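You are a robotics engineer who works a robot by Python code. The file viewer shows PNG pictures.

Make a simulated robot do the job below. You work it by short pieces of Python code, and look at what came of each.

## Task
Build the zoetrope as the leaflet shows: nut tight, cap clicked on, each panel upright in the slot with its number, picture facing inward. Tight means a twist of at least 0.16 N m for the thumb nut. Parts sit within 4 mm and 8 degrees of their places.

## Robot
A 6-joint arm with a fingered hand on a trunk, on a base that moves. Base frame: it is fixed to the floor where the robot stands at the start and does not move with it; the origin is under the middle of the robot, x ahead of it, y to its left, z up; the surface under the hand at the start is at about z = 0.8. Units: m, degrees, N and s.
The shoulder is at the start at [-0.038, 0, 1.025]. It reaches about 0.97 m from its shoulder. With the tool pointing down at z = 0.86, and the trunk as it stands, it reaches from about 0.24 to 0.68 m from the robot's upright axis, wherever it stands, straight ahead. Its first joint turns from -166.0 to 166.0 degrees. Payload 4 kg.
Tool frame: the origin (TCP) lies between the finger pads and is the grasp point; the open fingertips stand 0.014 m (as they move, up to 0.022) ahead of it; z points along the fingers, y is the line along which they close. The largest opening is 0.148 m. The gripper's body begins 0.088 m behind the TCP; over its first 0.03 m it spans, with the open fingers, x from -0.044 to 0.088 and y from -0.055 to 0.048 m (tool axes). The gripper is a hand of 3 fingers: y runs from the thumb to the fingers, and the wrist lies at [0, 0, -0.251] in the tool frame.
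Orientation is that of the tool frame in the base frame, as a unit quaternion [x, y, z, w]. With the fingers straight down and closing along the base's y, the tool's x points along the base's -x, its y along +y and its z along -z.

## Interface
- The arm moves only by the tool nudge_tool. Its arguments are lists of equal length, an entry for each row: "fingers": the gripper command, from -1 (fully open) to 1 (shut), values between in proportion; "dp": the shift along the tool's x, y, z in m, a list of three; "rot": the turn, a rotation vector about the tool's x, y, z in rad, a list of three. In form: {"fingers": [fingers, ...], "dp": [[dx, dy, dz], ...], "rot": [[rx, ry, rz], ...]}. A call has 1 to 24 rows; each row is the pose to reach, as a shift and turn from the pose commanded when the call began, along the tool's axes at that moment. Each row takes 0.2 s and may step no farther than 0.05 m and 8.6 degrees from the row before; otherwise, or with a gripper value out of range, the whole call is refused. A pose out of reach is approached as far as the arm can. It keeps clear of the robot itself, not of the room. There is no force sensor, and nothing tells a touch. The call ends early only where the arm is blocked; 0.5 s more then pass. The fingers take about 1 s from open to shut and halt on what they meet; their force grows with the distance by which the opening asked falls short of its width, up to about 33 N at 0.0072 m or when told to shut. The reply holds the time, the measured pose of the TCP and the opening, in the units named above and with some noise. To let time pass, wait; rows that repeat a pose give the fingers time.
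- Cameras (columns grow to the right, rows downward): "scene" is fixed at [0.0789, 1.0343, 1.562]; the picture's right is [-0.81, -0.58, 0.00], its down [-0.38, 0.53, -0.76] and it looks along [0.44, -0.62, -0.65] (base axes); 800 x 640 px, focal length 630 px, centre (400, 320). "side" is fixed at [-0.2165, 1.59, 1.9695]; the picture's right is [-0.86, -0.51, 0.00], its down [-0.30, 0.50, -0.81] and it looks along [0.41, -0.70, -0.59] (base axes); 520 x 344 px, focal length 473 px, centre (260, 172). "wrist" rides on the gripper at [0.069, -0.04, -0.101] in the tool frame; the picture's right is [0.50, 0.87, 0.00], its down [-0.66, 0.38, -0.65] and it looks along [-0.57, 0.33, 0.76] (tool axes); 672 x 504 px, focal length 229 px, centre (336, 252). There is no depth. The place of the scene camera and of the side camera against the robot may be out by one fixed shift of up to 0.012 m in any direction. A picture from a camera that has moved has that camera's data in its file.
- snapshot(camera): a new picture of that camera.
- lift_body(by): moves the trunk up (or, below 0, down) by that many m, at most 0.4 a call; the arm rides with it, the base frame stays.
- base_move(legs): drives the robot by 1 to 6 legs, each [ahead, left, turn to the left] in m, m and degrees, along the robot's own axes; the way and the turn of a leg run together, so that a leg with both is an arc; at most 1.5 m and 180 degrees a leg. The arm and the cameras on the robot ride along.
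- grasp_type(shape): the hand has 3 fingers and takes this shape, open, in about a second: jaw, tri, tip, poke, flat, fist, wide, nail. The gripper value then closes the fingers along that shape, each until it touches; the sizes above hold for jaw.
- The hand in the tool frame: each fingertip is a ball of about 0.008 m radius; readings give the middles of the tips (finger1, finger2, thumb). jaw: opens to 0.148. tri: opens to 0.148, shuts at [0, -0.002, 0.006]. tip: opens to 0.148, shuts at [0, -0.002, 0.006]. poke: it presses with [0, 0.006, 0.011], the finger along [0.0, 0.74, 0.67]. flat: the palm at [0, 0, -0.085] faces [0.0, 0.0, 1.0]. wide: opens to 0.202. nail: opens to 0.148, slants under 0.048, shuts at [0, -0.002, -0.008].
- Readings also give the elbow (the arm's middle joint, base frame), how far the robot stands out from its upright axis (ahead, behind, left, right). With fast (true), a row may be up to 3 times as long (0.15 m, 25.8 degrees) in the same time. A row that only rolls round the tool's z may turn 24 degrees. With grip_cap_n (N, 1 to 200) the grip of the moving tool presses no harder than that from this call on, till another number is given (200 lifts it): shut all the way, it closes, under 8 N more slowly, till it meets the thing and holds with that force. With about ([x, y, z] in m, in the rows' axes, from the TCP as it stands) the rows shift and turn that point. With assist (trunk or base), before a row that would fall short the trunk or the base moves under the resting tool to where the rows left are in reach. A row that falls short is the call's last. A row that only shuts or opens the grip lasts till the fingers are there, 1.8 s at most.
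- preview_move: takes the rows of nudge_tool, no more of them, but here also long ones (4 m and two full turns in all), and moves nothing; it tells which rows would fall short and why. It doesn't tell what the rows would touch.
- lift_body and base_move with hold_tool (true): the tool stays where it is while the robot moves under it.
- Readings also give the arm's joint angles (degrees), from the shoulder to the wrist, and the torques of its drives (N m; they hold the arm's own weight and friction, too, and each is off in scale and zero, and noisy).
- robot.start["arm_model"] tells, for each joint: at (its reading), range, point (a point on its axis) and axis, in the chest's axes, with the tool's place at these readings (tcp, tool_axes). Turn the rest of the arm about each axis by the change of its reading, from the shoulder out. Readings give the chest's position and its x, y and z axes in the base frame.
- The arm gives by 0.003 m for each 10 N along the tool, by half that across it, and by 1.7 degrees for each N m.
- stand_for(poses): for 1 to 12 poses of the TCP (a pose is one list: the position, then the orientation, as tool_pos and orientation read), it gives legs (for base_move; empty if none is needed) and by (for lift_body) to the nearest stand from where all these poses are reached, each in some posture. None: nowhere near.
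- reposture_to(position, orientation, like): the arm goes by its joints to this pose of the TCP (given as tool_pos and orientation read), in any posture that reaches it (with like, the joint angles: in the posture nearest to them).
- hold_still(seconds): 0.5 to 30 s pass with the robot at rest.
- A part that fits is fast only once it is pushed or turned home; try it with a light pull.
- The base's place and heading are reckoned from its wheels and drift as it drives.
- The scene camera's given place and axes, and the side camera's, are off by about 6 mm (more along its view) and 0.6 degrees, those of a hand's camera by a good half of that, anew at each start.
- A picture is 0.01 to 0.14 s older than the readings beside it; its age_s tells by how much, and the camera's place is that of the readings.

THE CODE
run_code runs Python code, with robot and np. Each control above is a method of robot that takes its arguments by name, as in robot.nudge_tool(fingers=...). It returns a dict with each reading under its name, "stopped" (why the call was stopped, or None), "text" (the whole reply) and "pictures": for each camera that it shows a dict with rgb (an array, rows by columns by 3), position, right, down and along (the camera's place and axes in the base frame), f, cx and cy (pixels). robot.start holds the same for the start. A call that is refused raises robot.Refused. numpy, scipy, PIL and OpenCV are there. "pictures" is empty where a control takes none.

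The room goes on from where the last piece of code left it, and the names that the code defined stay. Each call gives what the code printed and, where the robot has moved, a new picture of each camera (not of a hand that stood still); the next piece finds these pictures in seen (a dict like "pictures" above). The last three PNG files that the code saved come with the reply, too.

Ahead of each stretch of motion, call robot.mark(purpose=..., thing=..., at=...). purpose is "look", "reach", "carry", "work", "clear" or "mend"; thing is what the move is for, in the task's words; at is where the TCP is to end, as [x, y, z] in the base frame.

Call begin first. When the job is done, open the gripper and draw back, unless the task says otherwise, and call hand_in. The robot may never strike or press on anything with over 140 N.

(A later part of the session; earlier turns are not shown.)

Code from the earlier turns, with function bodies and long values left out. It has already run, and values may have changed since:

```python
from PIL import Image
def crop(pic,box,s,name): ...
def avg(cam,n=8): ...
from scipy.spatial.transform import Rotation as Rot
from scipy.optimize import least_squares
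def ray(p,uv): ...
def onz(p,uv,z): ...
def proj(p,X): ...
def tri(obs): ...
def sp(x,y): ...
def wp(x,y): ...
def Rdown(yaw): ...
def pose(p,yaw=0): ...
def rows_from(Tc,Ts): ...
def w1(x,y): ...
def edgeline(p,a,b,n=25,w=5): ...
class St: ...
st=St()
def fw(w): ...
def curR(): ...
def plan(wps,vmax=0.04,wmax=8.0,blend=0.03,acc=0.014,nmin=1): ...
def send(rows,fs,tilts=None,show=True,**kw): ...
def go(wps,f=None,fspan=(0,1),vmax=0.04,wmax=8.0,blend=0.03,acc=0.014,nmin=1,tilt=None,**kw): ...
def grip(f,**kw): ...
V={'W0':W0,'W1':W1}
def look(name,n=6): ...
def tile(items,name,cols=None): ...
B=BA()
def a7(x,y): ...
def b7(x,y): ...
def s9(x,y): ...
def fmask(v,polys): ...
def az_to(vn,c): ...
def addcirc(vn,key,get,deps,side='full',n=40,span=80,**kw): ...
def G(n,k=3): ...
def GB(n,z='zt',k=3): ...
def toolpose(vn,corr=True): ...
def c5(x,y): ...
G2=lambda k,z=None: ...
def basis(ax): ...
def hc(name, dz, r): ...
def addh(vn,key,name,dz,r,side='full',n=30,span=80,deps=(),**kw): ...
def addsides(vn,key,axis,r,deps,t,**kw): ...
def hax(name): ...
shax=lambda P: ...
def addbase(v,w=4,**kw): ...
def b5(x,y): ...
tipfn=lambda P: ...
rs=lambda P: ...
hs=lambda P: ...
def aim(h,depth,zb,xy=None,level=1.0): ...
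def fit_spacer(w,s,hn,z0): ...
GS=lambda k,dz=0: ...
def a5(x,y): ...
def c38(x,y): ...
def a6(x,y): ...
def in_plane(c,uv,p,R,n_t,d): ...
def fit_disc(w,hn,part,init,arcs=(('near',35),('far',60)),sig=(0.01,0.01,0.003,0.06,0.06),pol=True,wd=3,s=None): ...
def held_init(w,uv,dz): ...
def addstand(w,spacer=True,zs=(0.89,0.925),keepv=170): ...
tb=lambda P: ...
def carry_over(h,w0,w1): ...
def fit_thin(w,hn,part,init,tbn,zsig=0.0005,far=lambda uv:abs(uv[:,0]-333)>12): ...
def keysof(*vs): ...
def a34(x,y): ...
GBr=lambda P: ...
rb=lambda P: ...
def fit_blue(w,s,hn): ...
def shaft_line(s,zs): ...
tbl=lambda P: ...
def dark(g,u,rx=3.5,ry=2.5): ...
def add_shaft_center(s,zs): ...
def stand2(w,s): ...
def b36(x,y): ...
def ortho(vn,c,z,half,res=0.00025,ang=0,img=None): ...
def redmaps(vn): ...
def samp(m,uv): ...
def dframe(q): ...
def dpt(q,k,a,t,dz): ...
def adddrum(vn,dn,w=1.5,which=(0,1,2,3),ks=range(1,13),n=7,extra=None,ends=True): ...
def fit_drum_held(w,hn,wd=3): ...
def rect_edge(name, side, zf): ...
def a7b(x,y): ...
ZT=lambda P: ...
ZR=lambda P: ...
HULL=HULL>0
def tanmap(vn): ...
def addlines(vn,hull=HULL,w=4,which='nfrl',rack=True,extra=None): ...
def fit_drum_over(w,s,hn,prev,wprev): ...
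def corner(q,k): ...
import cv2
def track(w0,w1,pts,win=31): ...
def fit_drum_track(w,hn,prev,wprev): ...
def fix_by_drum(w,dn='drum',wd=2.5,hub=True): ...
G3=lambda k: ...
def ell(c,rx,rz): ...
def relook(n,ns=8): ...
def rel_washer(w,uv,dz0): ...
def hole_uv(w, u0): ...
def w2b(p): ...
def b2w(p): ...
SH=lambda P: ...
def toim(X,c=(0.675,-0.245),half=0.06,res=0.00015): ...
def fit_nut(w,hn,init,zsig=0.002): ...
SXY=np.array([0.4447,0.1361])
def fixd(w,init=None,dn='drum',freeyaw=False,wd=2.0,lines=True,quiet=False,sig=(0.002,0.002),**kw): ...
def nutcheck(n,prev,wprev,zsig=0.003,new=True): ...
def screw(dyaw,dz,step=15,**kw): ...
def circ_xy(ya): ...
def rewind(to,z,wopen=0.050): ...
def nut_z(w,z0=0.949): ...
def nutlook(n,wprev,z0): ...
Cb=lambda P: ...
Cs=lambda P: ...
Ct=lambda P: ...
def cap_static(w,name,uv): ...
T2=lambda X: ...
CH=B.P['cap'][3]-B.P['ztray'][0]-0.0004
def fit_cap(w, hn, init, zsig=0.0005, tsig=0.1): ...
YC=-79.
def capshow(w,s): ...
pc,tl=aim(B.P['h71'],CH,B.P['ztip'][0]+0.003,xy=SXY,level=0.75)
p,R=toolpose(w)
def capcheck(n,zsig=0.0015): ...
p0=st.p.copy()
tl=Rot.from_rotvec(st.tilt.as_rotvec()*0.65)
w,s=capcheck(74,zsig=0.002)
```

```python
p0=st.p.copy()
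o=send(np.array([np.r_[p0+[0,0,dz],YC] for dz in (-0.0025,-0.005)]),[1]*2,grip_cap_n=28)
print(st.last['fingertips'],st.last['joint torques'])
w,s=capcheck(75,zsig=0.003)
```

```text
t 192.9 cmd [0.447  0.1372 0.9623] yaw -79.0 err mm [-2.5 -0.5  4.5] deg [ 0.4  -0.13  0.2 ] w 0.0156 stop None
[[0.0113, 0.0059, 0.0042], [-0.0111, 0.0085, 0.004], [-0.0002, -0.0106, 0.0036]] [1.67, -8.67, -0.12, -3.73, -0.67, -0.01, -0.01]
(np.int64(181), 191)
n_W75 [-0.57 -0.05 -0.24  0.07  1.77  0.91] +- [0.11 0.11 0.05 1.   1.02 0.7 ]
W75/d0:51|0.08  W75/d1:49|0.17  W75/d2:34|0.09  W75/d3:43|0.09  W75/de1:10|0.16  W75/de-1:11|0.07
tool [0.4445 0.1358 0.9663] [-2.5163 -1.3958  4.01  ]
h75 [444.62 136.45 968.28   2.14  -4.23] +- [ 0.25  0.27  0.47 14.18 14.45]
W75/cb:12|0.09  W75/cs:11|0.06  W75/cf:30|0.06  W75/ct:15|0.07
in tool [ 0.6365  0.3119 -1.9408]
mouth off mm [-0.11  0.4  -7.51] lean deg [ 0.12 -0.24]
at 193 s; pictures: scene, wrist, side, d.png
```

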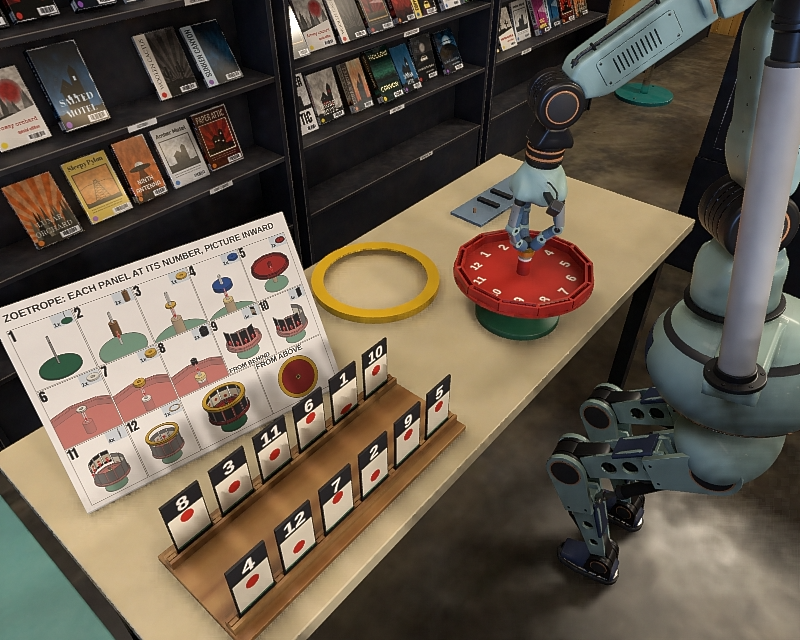

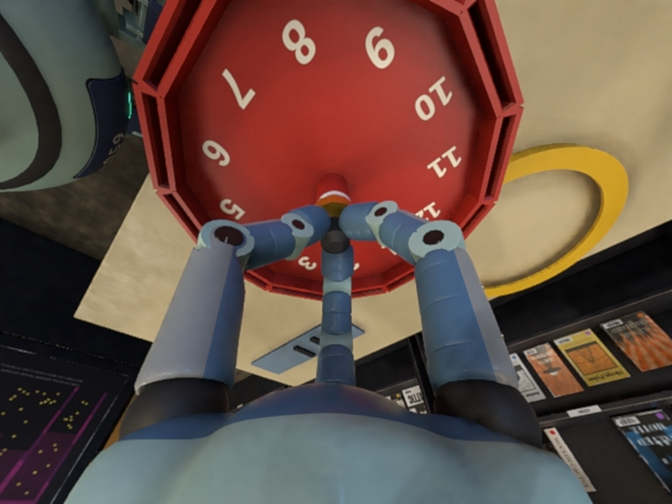

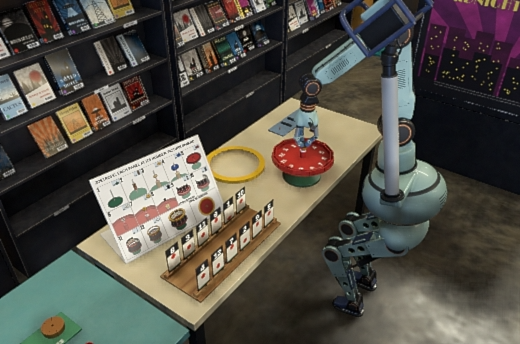

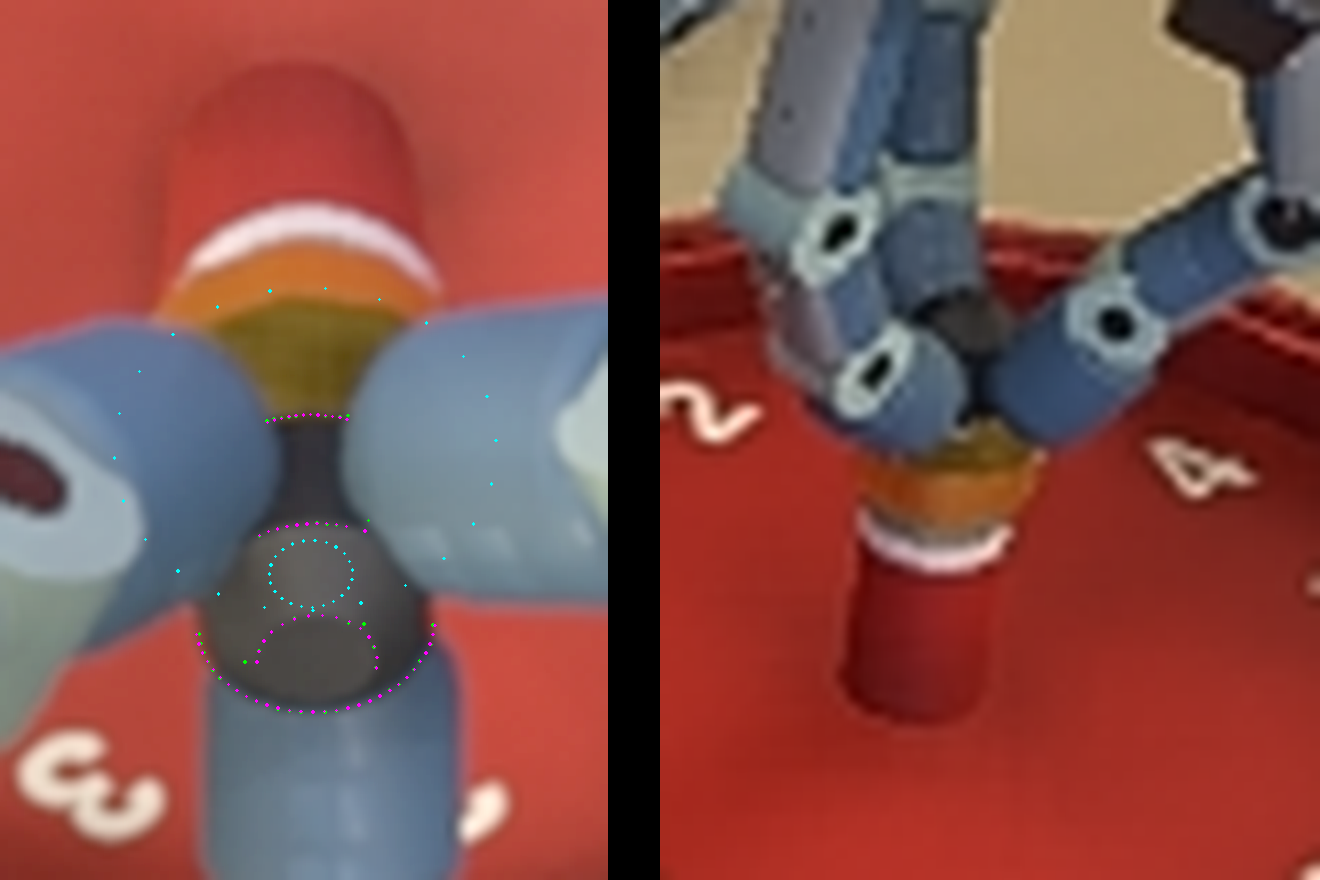

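```python
p0=st.p.copy()
o=send(np.array([np.r_[p0+[0,0,dz],YC] for dz in (-0.002,-0.004)]),[1]*2,grip_cap_n=33)
print(st.last['fingertips'],st.last['joint torques'])
w,s=capcheck(76,zsig=0.003)
```

```text
t 193.6 cmd [0.447  0.1372 0.9583] yaw -79.0 err mm [-2.4 -0.1  6.1] deg [ 0.42 -0.29  0.12] w 0.0166 stop None
[[0.0107, 0.0066, 0.003], [-0.0105, 0.0073, 0.0035], [-0.0002, -0.0106, 0.0036]] [2.76, -4.95, 0.34, -1.43, -0.95, 0.12, -0.01]
(np.int64(184), 197)
n_W76 [-0.96 -1.62  0.87  1.15  0.86 -0.45] +- [0.11 0.11 0.05 0.99 1.01 0.68]
W76/d0:51|0.07  W76/d1:48|0.17  W76/d2:33|0.08  W76/d3:42|0.11  W76/de1:10|0.12  W76/de-1:11|0.07
tool [0.4443 0.1357 0.9654] [-2.6809 -1.4682  7.129 ]
h76 [444.42 136.63 968.56   2.3   -6.13] +- [ 0.26  0.28  0.48 14.47 14.65]
W76/cb:12|0.15  W76/cs:11|0.08  W76/cf:29|0.06  W76/ct:16|0.14
in tool [ 0.9263  0.3697 -3.0975]
mouth off mm [-0.31  0.62 -7.22] lean deg [ 0.13 -0.35]
at 194 s; pictures: scene, wrist, side, d.png
```

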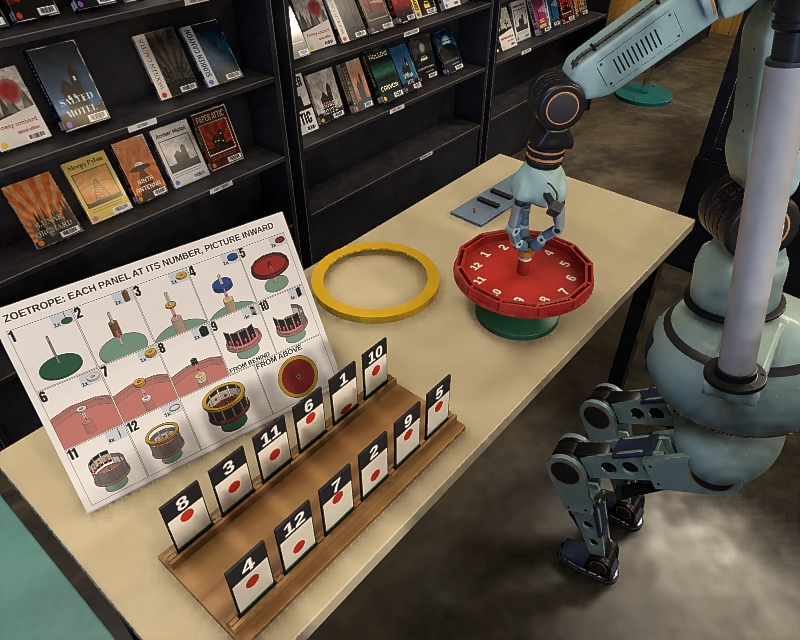

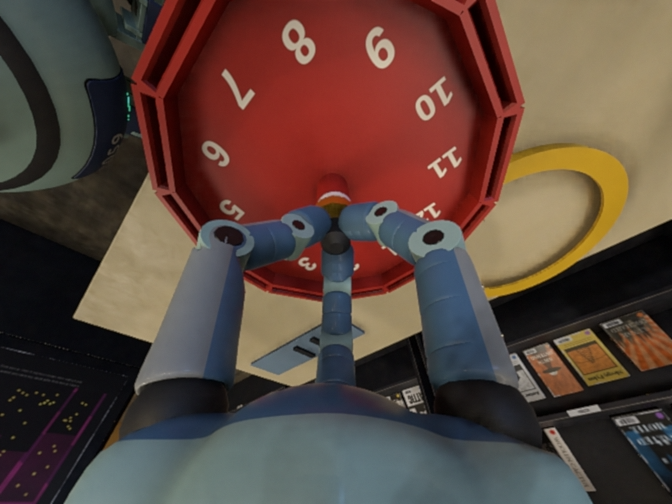

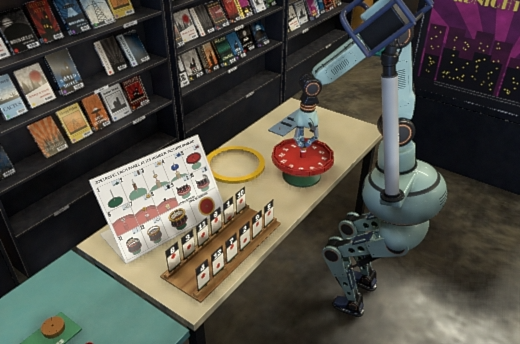

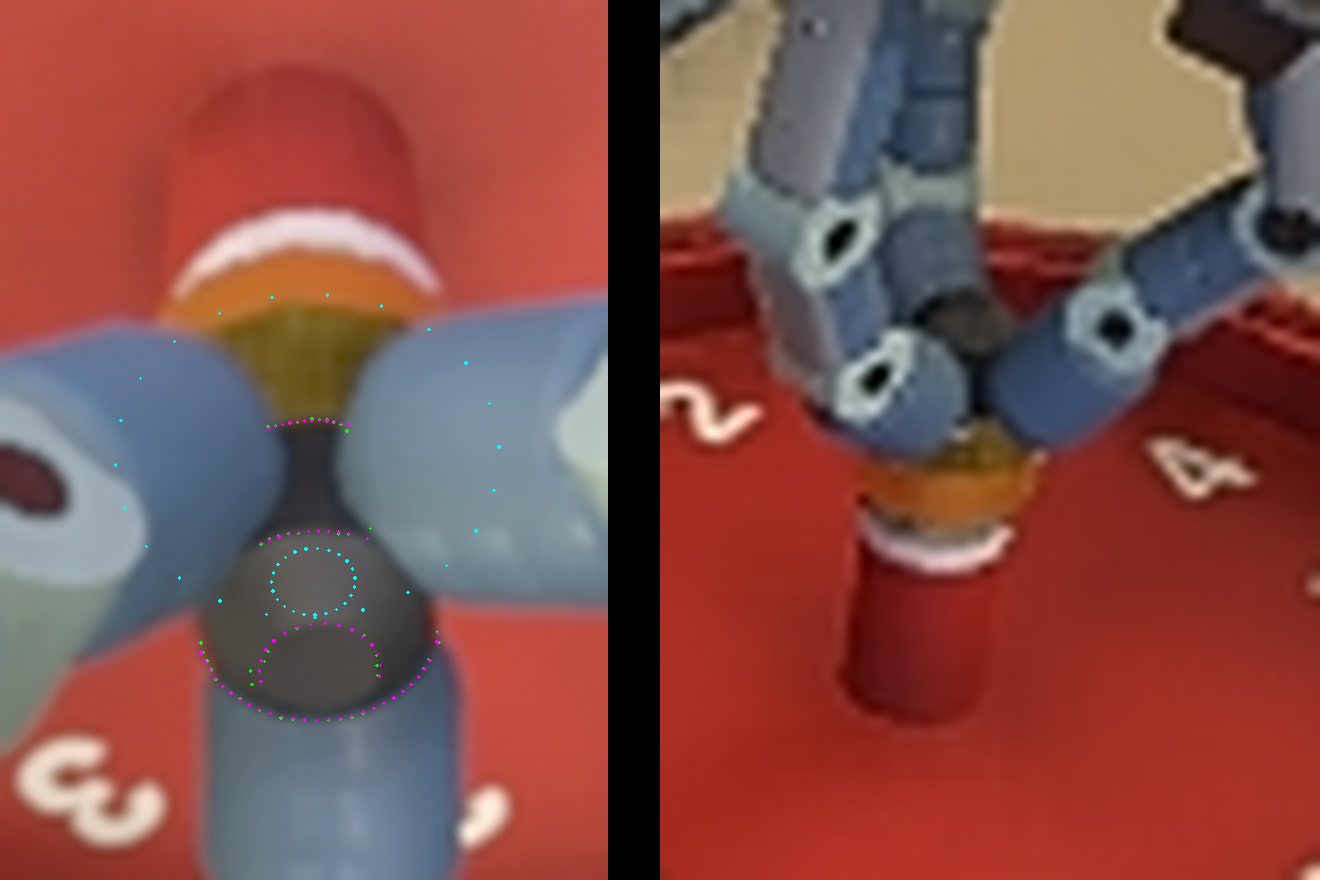

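```python
p0=st.p.copy()
robot.mark(purpose='work',thing='cap',at=[float(p0[0]),float(p0[1]),0.972])
o=send(np.array([[p0[0]-0.0004,p0[1],z,YC] for z in (0.963,0.966,0.968,0.970,0.972)]),[1]*5,grip_cap_n=2)
print(st.last['fingertips'],st.last['joint torques'])
w,s=relook(77); fixd(w,B.P['n_W76']); p,R=toolpose(w); print('tool',p,(p-st.p)*1000)
best=None
for z in (0.9685,0.971,0.974):
    fit_cap(w,'h77',np.r_[SXY,z,0,0],zsig=0.003); r=np.concatenate([B.res1((w,q),B.P) for q in ('cb','cs','cf','ct')]); sc=(abs(r)<0.3).sum()
    if best is None or sc>best[0]: best=(sc,B.P['h77'].copy())
fit_cap(w,'h77',best[1],zsig=0.003); aim(B.P['h77'],CH,B.P['ztip'][0],xy=SXY); capshow(w,s)
```

```text
t 195.1 cmd [0.4466 0.1372 0.972 ] yaw -79.0 err mm [-2.4 -1.3 -0.9] deg [ 0.4  -0.13  0.29] w 0.015 stop None
[[0.0131, 0.0076, 0.0065], [-0.0134, 0.0089, 0.0057], [-0.0006, -0.0142, 0.0047]] [-0.95, -14.9, 0.41, -7.55, -0.05, 0.33, 0.01]
(np.int64(177), 189)
n_W77 [-1.15 -0.18 -0.06  0.62  1.63 -0.15] +- [0.12 0.12 0.05 1.04 1.07 0.71]
W77/d0:51|0.09  W77/d1:45|0.19  W77/d2:33|0.10  W77/d3:41|0.08  W77/de1:9|0.08  W77/de-1:10|0.07
tool [0.4444 0.135  0.9714] [-2.1658 -2.1702 -0.5586]
h77 [444.39 136.6  968.6   -5.88   1.87] +- [ 0.27  0.28  0.53 15.36 15.35]
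W77/cb:12|0.16  W77/cs:11|0.06  W77/cf:30|0.14  W77/ct:14|0.20
in tool [1.4797 0.204  2.8785]
h77 [444.34 136.65 968.71  -6.84  -0.12] +- [ 0.27  0.28  0.53 15.36 14.92]
W77/cb:12|0.15  W77/cs:12|0.07  W77/cf:30|0.14  W77/ct:14|0.19
in tool [1.5354 0.1595 2.7713]
h77 [443.38 137.47 975.85  56.39  16.32] +- [ 1.1   1.18  1.99 31.31 34.48]
W77/cb:0|0.00  W77/cs:3|0.14  W77/cf:19|0.58  W77/ct:4|0.65
in tool [ 2.6861 -0.4396 -4.3693]
h77 [444.38 136.61 968.62  -6.09   1.7 ] +- [ 0.27  0.28  0.53 15.35 15.35]
W77/cb:12|0.16  W77/cs:11|0.06  W77/cf:30|0.14  W77/ct:14|0.20
in tool [1.4897 0.1973 2.862 ]
mouth off mm [-0.23  0.49 -7.17] lean deg [-0.35  0.1 ]
at 195 s; pictures: scene, wrist, side, d.png
```

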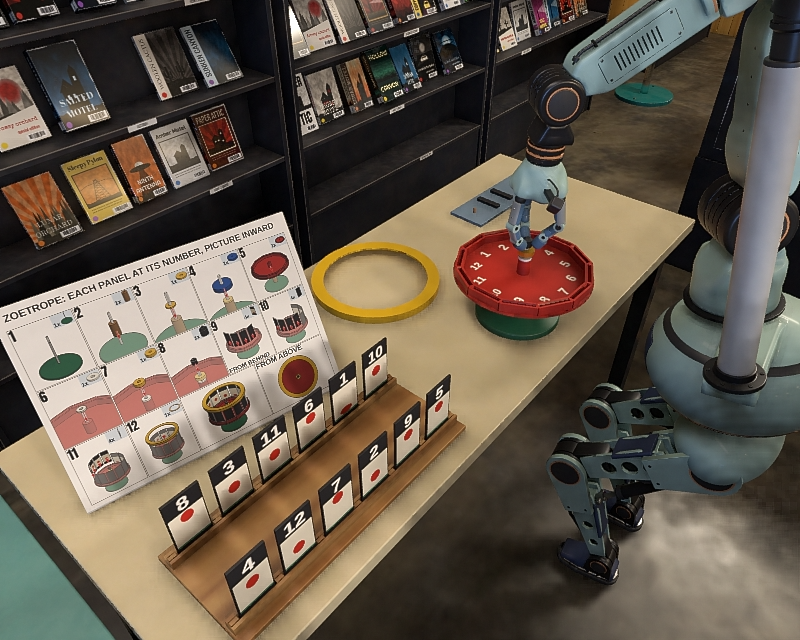

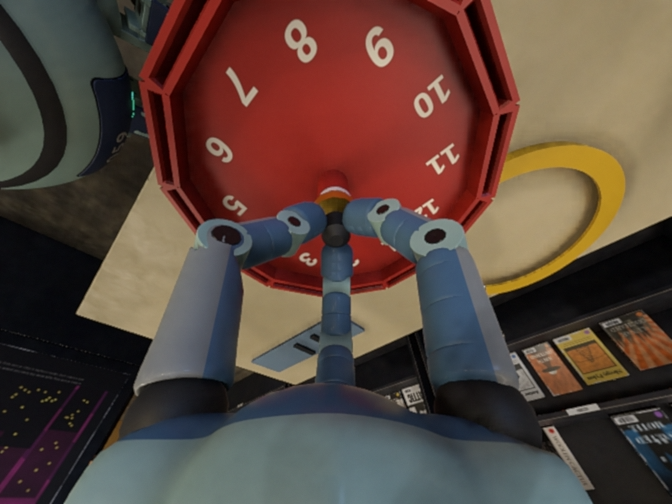

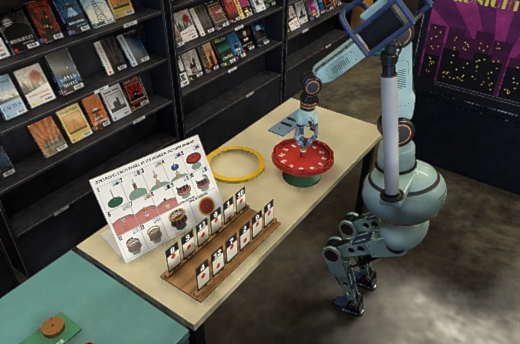

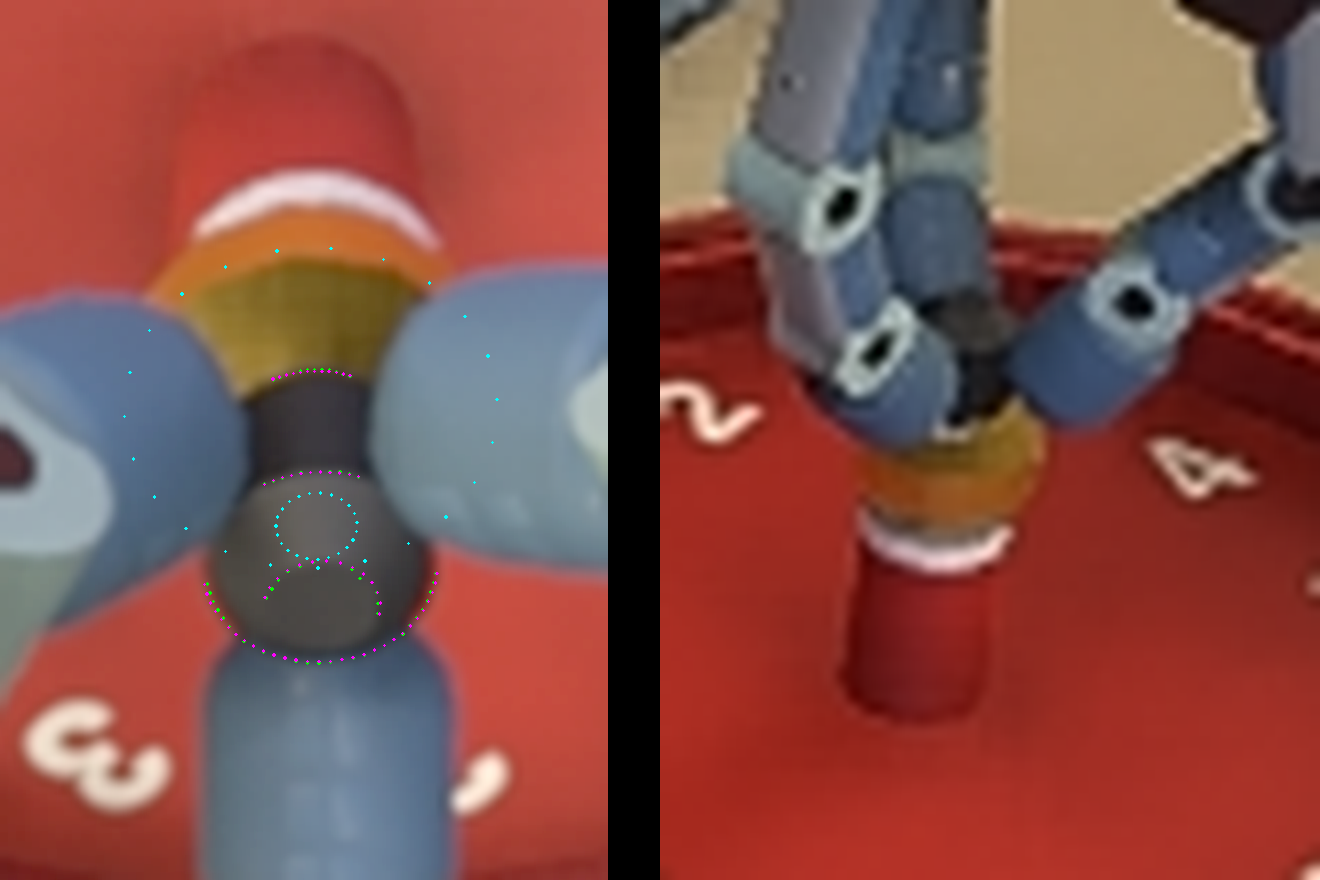

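```python
am=robot.start['arm_model']; print(am)
S=avg('scene',12); V['SP']=S; B.view('SP',S,'ms',noise=None)
crop(S,(0,205,345,520),4.5,'l.png'); crop(S,(150,325,475,640),4.5,'r.png')
```

```text
{'at': [-17.33, 5.99, 0.0, 83.56, -3.26, 80.13, -72.4], 'range': [[-164.0, 164.0], [-84.0, 118.0], [0.0, 0.0], [2.0, 147.0], [-164.0, 164.0], [-115.0, 115.0], [-172.0, 172.0]], 'point': [[0.03, 0.0, -0.1675], [0.03, 0.0, 0.0], [0.0412, 0.0035, 0.1117], [0.1034, 0.0229, 0.3684], [0.2087, 0.0557, 0.4073], [0.433, 0.1257, 0.4092], [0.4461, 0.1257, 0.3404]], 'axis': [[0.0, 0.0, -1.0], [-0.2978, 0.9546, 0.0], [0.0, 0.0, 0.0], [-0.2978, 0.9546, 0.0], [0.9546, 0.2978, 0.008], [-0.2969, 0.9532, -0.0568], [0.1879, 0.0, -0.9822]], 'slides': [False, False, False, False, False, False, False], 'tcp': [0.4801, 0.1257, 0.163], 'tool_axes': [[-0.9822, 0.0, -0.1879], [0.0, 1.0, 0.0], [0.1879, 0.0, -0.9822]]}
at 195 s; pictures: l.png, r.png
```

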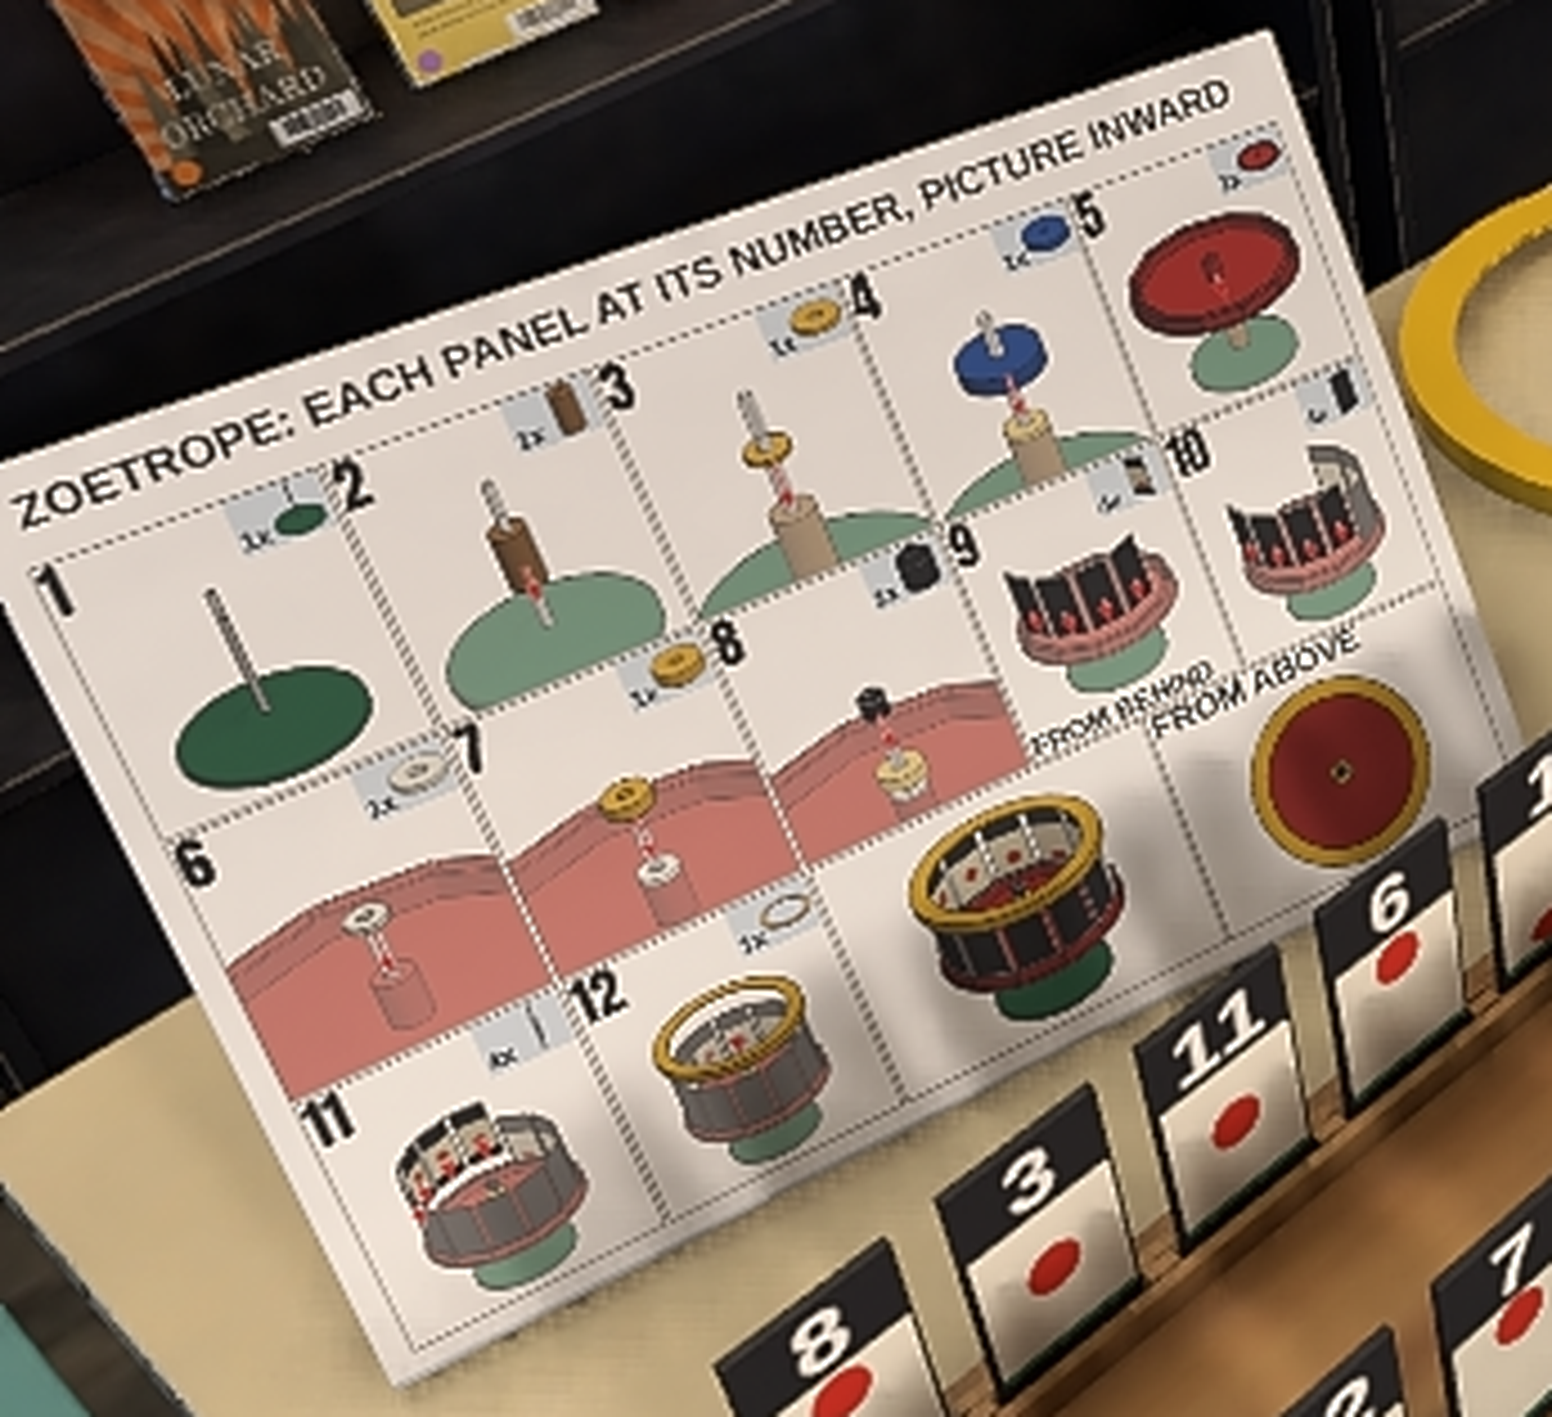

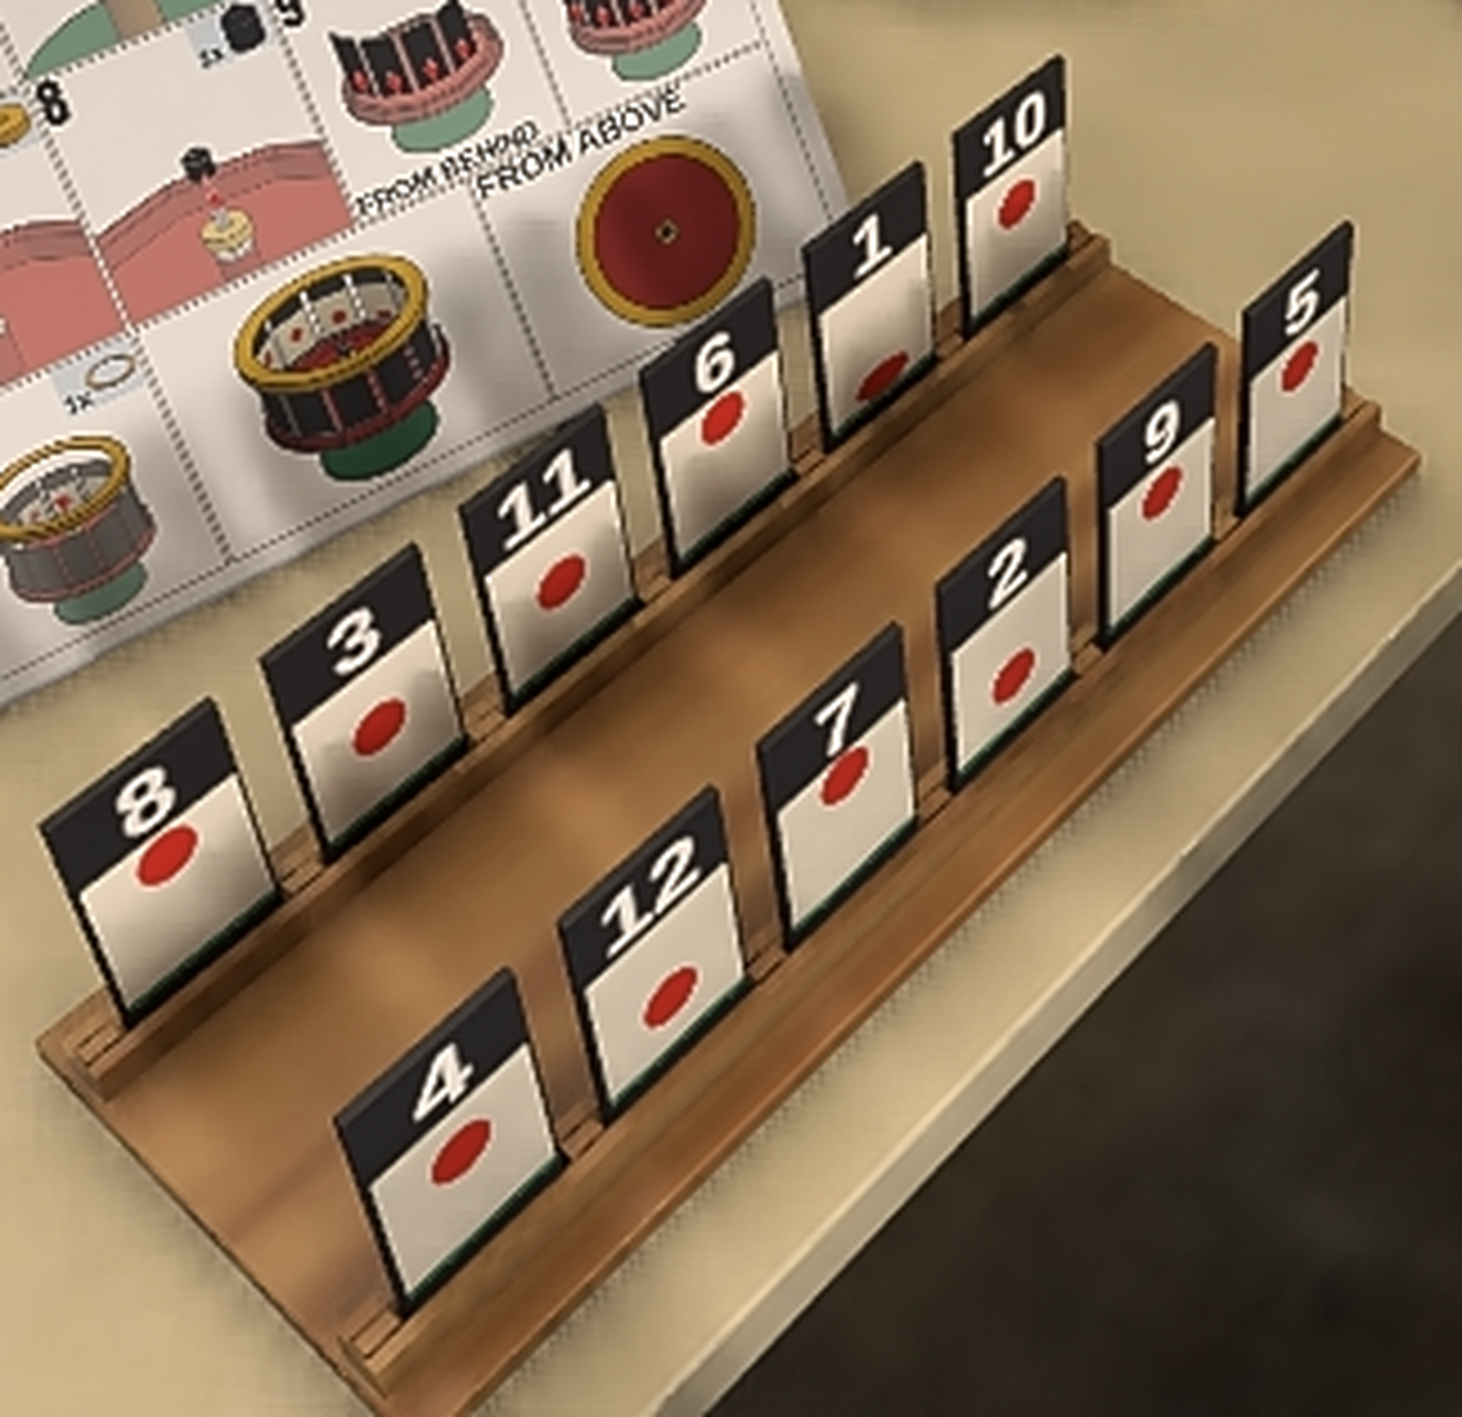

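```python
PC={8:[(42,826),(211,699),(128,1026),(281,900)],3:[(261,659),(415,544),(328,862),(468,745)],11:[(460,510),(600,405),(510,716),(641,605)],6:[(640,375),(768,279),(674,578),(797,478)],1:[(803,249),(920,162),(828,451),(937,360)],10:[(953,137),(1061,57),(966,338),(1070,250)],
4:[(335,1118),(511,969),(404,1316),(565,1160)],12:[(558,922),(714,786),(609,1123),(751,985)],7:[(756,748),(898,623),(789,951),(919,825)],2:[(936,588),(1063,478),(953,791),(1074,678)],9:[(1097,444),(1214,343),(1103,650),(1216,540)],5:[(1243,316),(1351,222),(1241,517),(1343,420)]}
cS=B.cam('SP'); PP={}
for k,cs in PC.items():
    uv=np.array(cs)/4.5+[150,325]; bl,br=onz(cS,uv[2],0.818),onz(cS,uv[3],0.818)
    def f(q):
        a=np.radians(-4.95); t=np.array([-np.sin(a),np.cos(a),0]); n=np.array([np.cos(a),np.sin(a),0]); c=np.array([q[0],q[1],0.818])
        top=c+[0,0,q[3]]
        return (proj(cS,np.array([top+t*q[2]/2,top-t*q[2]/2,c+t*q[2]/2,c-t*q[2]/2]))-uv).ravel()
    r=least_squares(f,[*(bl+br)[:2]/2,0.055,0.07]); PP[k]=r.x; print(k,np.round(r.x,4),np.round(r.fun,1))
def fk(q):
    R=Rot.identity(); p=np.zeros(3)
    for j in range(7):
        a=np.array(am['axis'][j])
        if not a.any(): continue
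        Rj=Rot.from_rotvec(a/np.linalg.norm(a)*np.radians(q[j]-am['at'][j])); c=np.array(am['point'][j])
        p=p+R.apply(c-Rj.apply(c)); R=R*Rj
    return p+R.apply(am['tcp']),R*Rot.from_matrix(np.array(am['tool_axes']).T)
CHR=Rot.from_matrix(np.array(st.last['chest axes']).T); CHP=np.array(st.last['chest position'])
p,R=fk(st.last['joint angles']); print(CHP+CHR.apply(p),st.last['tool_pos'],(CHR*R).as_quat(),st.last['orientation'])
```

```text
8 [0.5592 0.8199 0.0529 0.0988] [ 0.2  0.   0.1 -0.1 -0.1  0.  -0.2  0.1]
3 [0.5534 0.7498 0.0536 0.0986] [ 0.3  0.1  0.3 -0.2 -0.4 -0.1 -0.2  0.3]
11 [0.5468 0.6801 0.0546 0.0986] [ 0.2  0.2  0.6 -0.3 -0.4 -0.3 -0.5  0.5]
6 [0.5411 0.6099 0.055  0.0976] [ 0.2  0.2  0.6 -0.3 -0.1 -0.1 -0.7  0.2]
1 [0.5357 0.5395 0.0543 0.0975] [ 0.5  0.1  0.5 -0.2 -0.5 -0.1 -0.5  0.2]
10 [0.5297 0.4692 0.0556 0.0966] [ 0.3  0.3  0.6 -0.4 -0.3 -0.4 -0.6  0.4]
4 [0.4343 0.8305 0.0545 0.0993] [ 0.3  0.7  0.3 -0.9 -0.1 -0.4 -0.6  0.6]
12 [0.4279 0.7609 0.0541 0.0996] [ 0.6  0.2  0.6 -0.4 -0.6 -0.2 -0.6  0.4]
7 [0.4219 0.6914 0.0549 0.0992] [ 0.5  0.1  0.5 -0.2 -0.6 -0.1 -0.5  0.2]
2 [0.4162 0.6209 0.0547 0.0978] [ 0.5  0.3  0.6 -0.4 -0.3 -0.  -0.9  0.1]
9 [0.4104 0.5503 0.0563 0.0975] [ 0.5  0.5  0.9 -0.5 -0.5 -0.5 -1.   0.5]
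5 [0.4044 0.4802 0.056  0.0967] [ 0.7  0.2  0.6 -0.2 -0.6 -0.1 -0.8  0. ]
[0.4446 0.1364 0.9714] [0.4442, 0.1359, 0.9711] [0.6344 0.7728 0.0175 0.0006] [0.634, 0.773, 0.018, 0.0]
at 195 s; pictures: none, as the robot has not moved
```

```python
RA=np.radians(-4.95); RT=np.array([-np.sin(RA),np.cos(RA),0]); RN=np.array([np.cos(RA),np.sin(RA),0])
cand=[]
for k in V:
    if k[0]=='W' and k in B.views:
        c=B.cam(k); n=0
        for j in (10,1,5,9):
            X=np.r_[PP[j][:2],0.90]; uv=proj(c,X)
            if (X-c['position'])@c['along']>0.05 and 10<uv[0]<660 and 10<uv[1]<495 and not samp(HULL,uv[None])[0]: n+=1
        if n: cand.append((n,k))
print(cand)
def drawp(k,sc=2.5):
    c=B.cam(k); im=cv2.resize(c['rgb'],None,fx=sc,fy=sc,interpolation=cv2.INTER_CUBIC)
    for j,q in PP.items():
        cc=np.r_[q[:2],0.818]; P4=np.array([cc+RT*.027,cc+RT*.027+[0,0,.098],cc-RT*.027+[0,0,.098],cc-RT*.027])
        if ((P4-c['position'])@c['along']).min()>0.03: cv2.polylines(im,[np.int32(proj(c,P4)*sc)],True,(0,255,0),1)
    return im
Image.fromarray(drawp('W39')).save('a.png'); Image.fromarray(drawp('W61')).save('b.png')
```

```text
[(3, 'W1'), (1, 'W6'), (2, 'W7'), (2, 'W8'), (1, 'W10'), (2, 'W17'), (2, 'W18'), (2, 'W19'), (2, 'W20'), (2, 'W21'), (2, 'W22'), (2, 'W23'), (2, 'W25'), (2, 'W26'), (2, 'W27'), (1, 'W28'), (2, 'W29'), (3, 'W31'), (2, 'W32'), (2, 'W33'), (2, 'W34'), (1, 'W35'), (2, 'W39'), (2, 'W40'), (2, 'W50'), (2, 'W51'), (2, 'W52'), (1, 'W53'), (2, 'W57'), (2, 'W58'), (2, 'W59'), (2, 'W60'), (1, 'W61')]
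at 195 s; pictures: a.png, b.png
```

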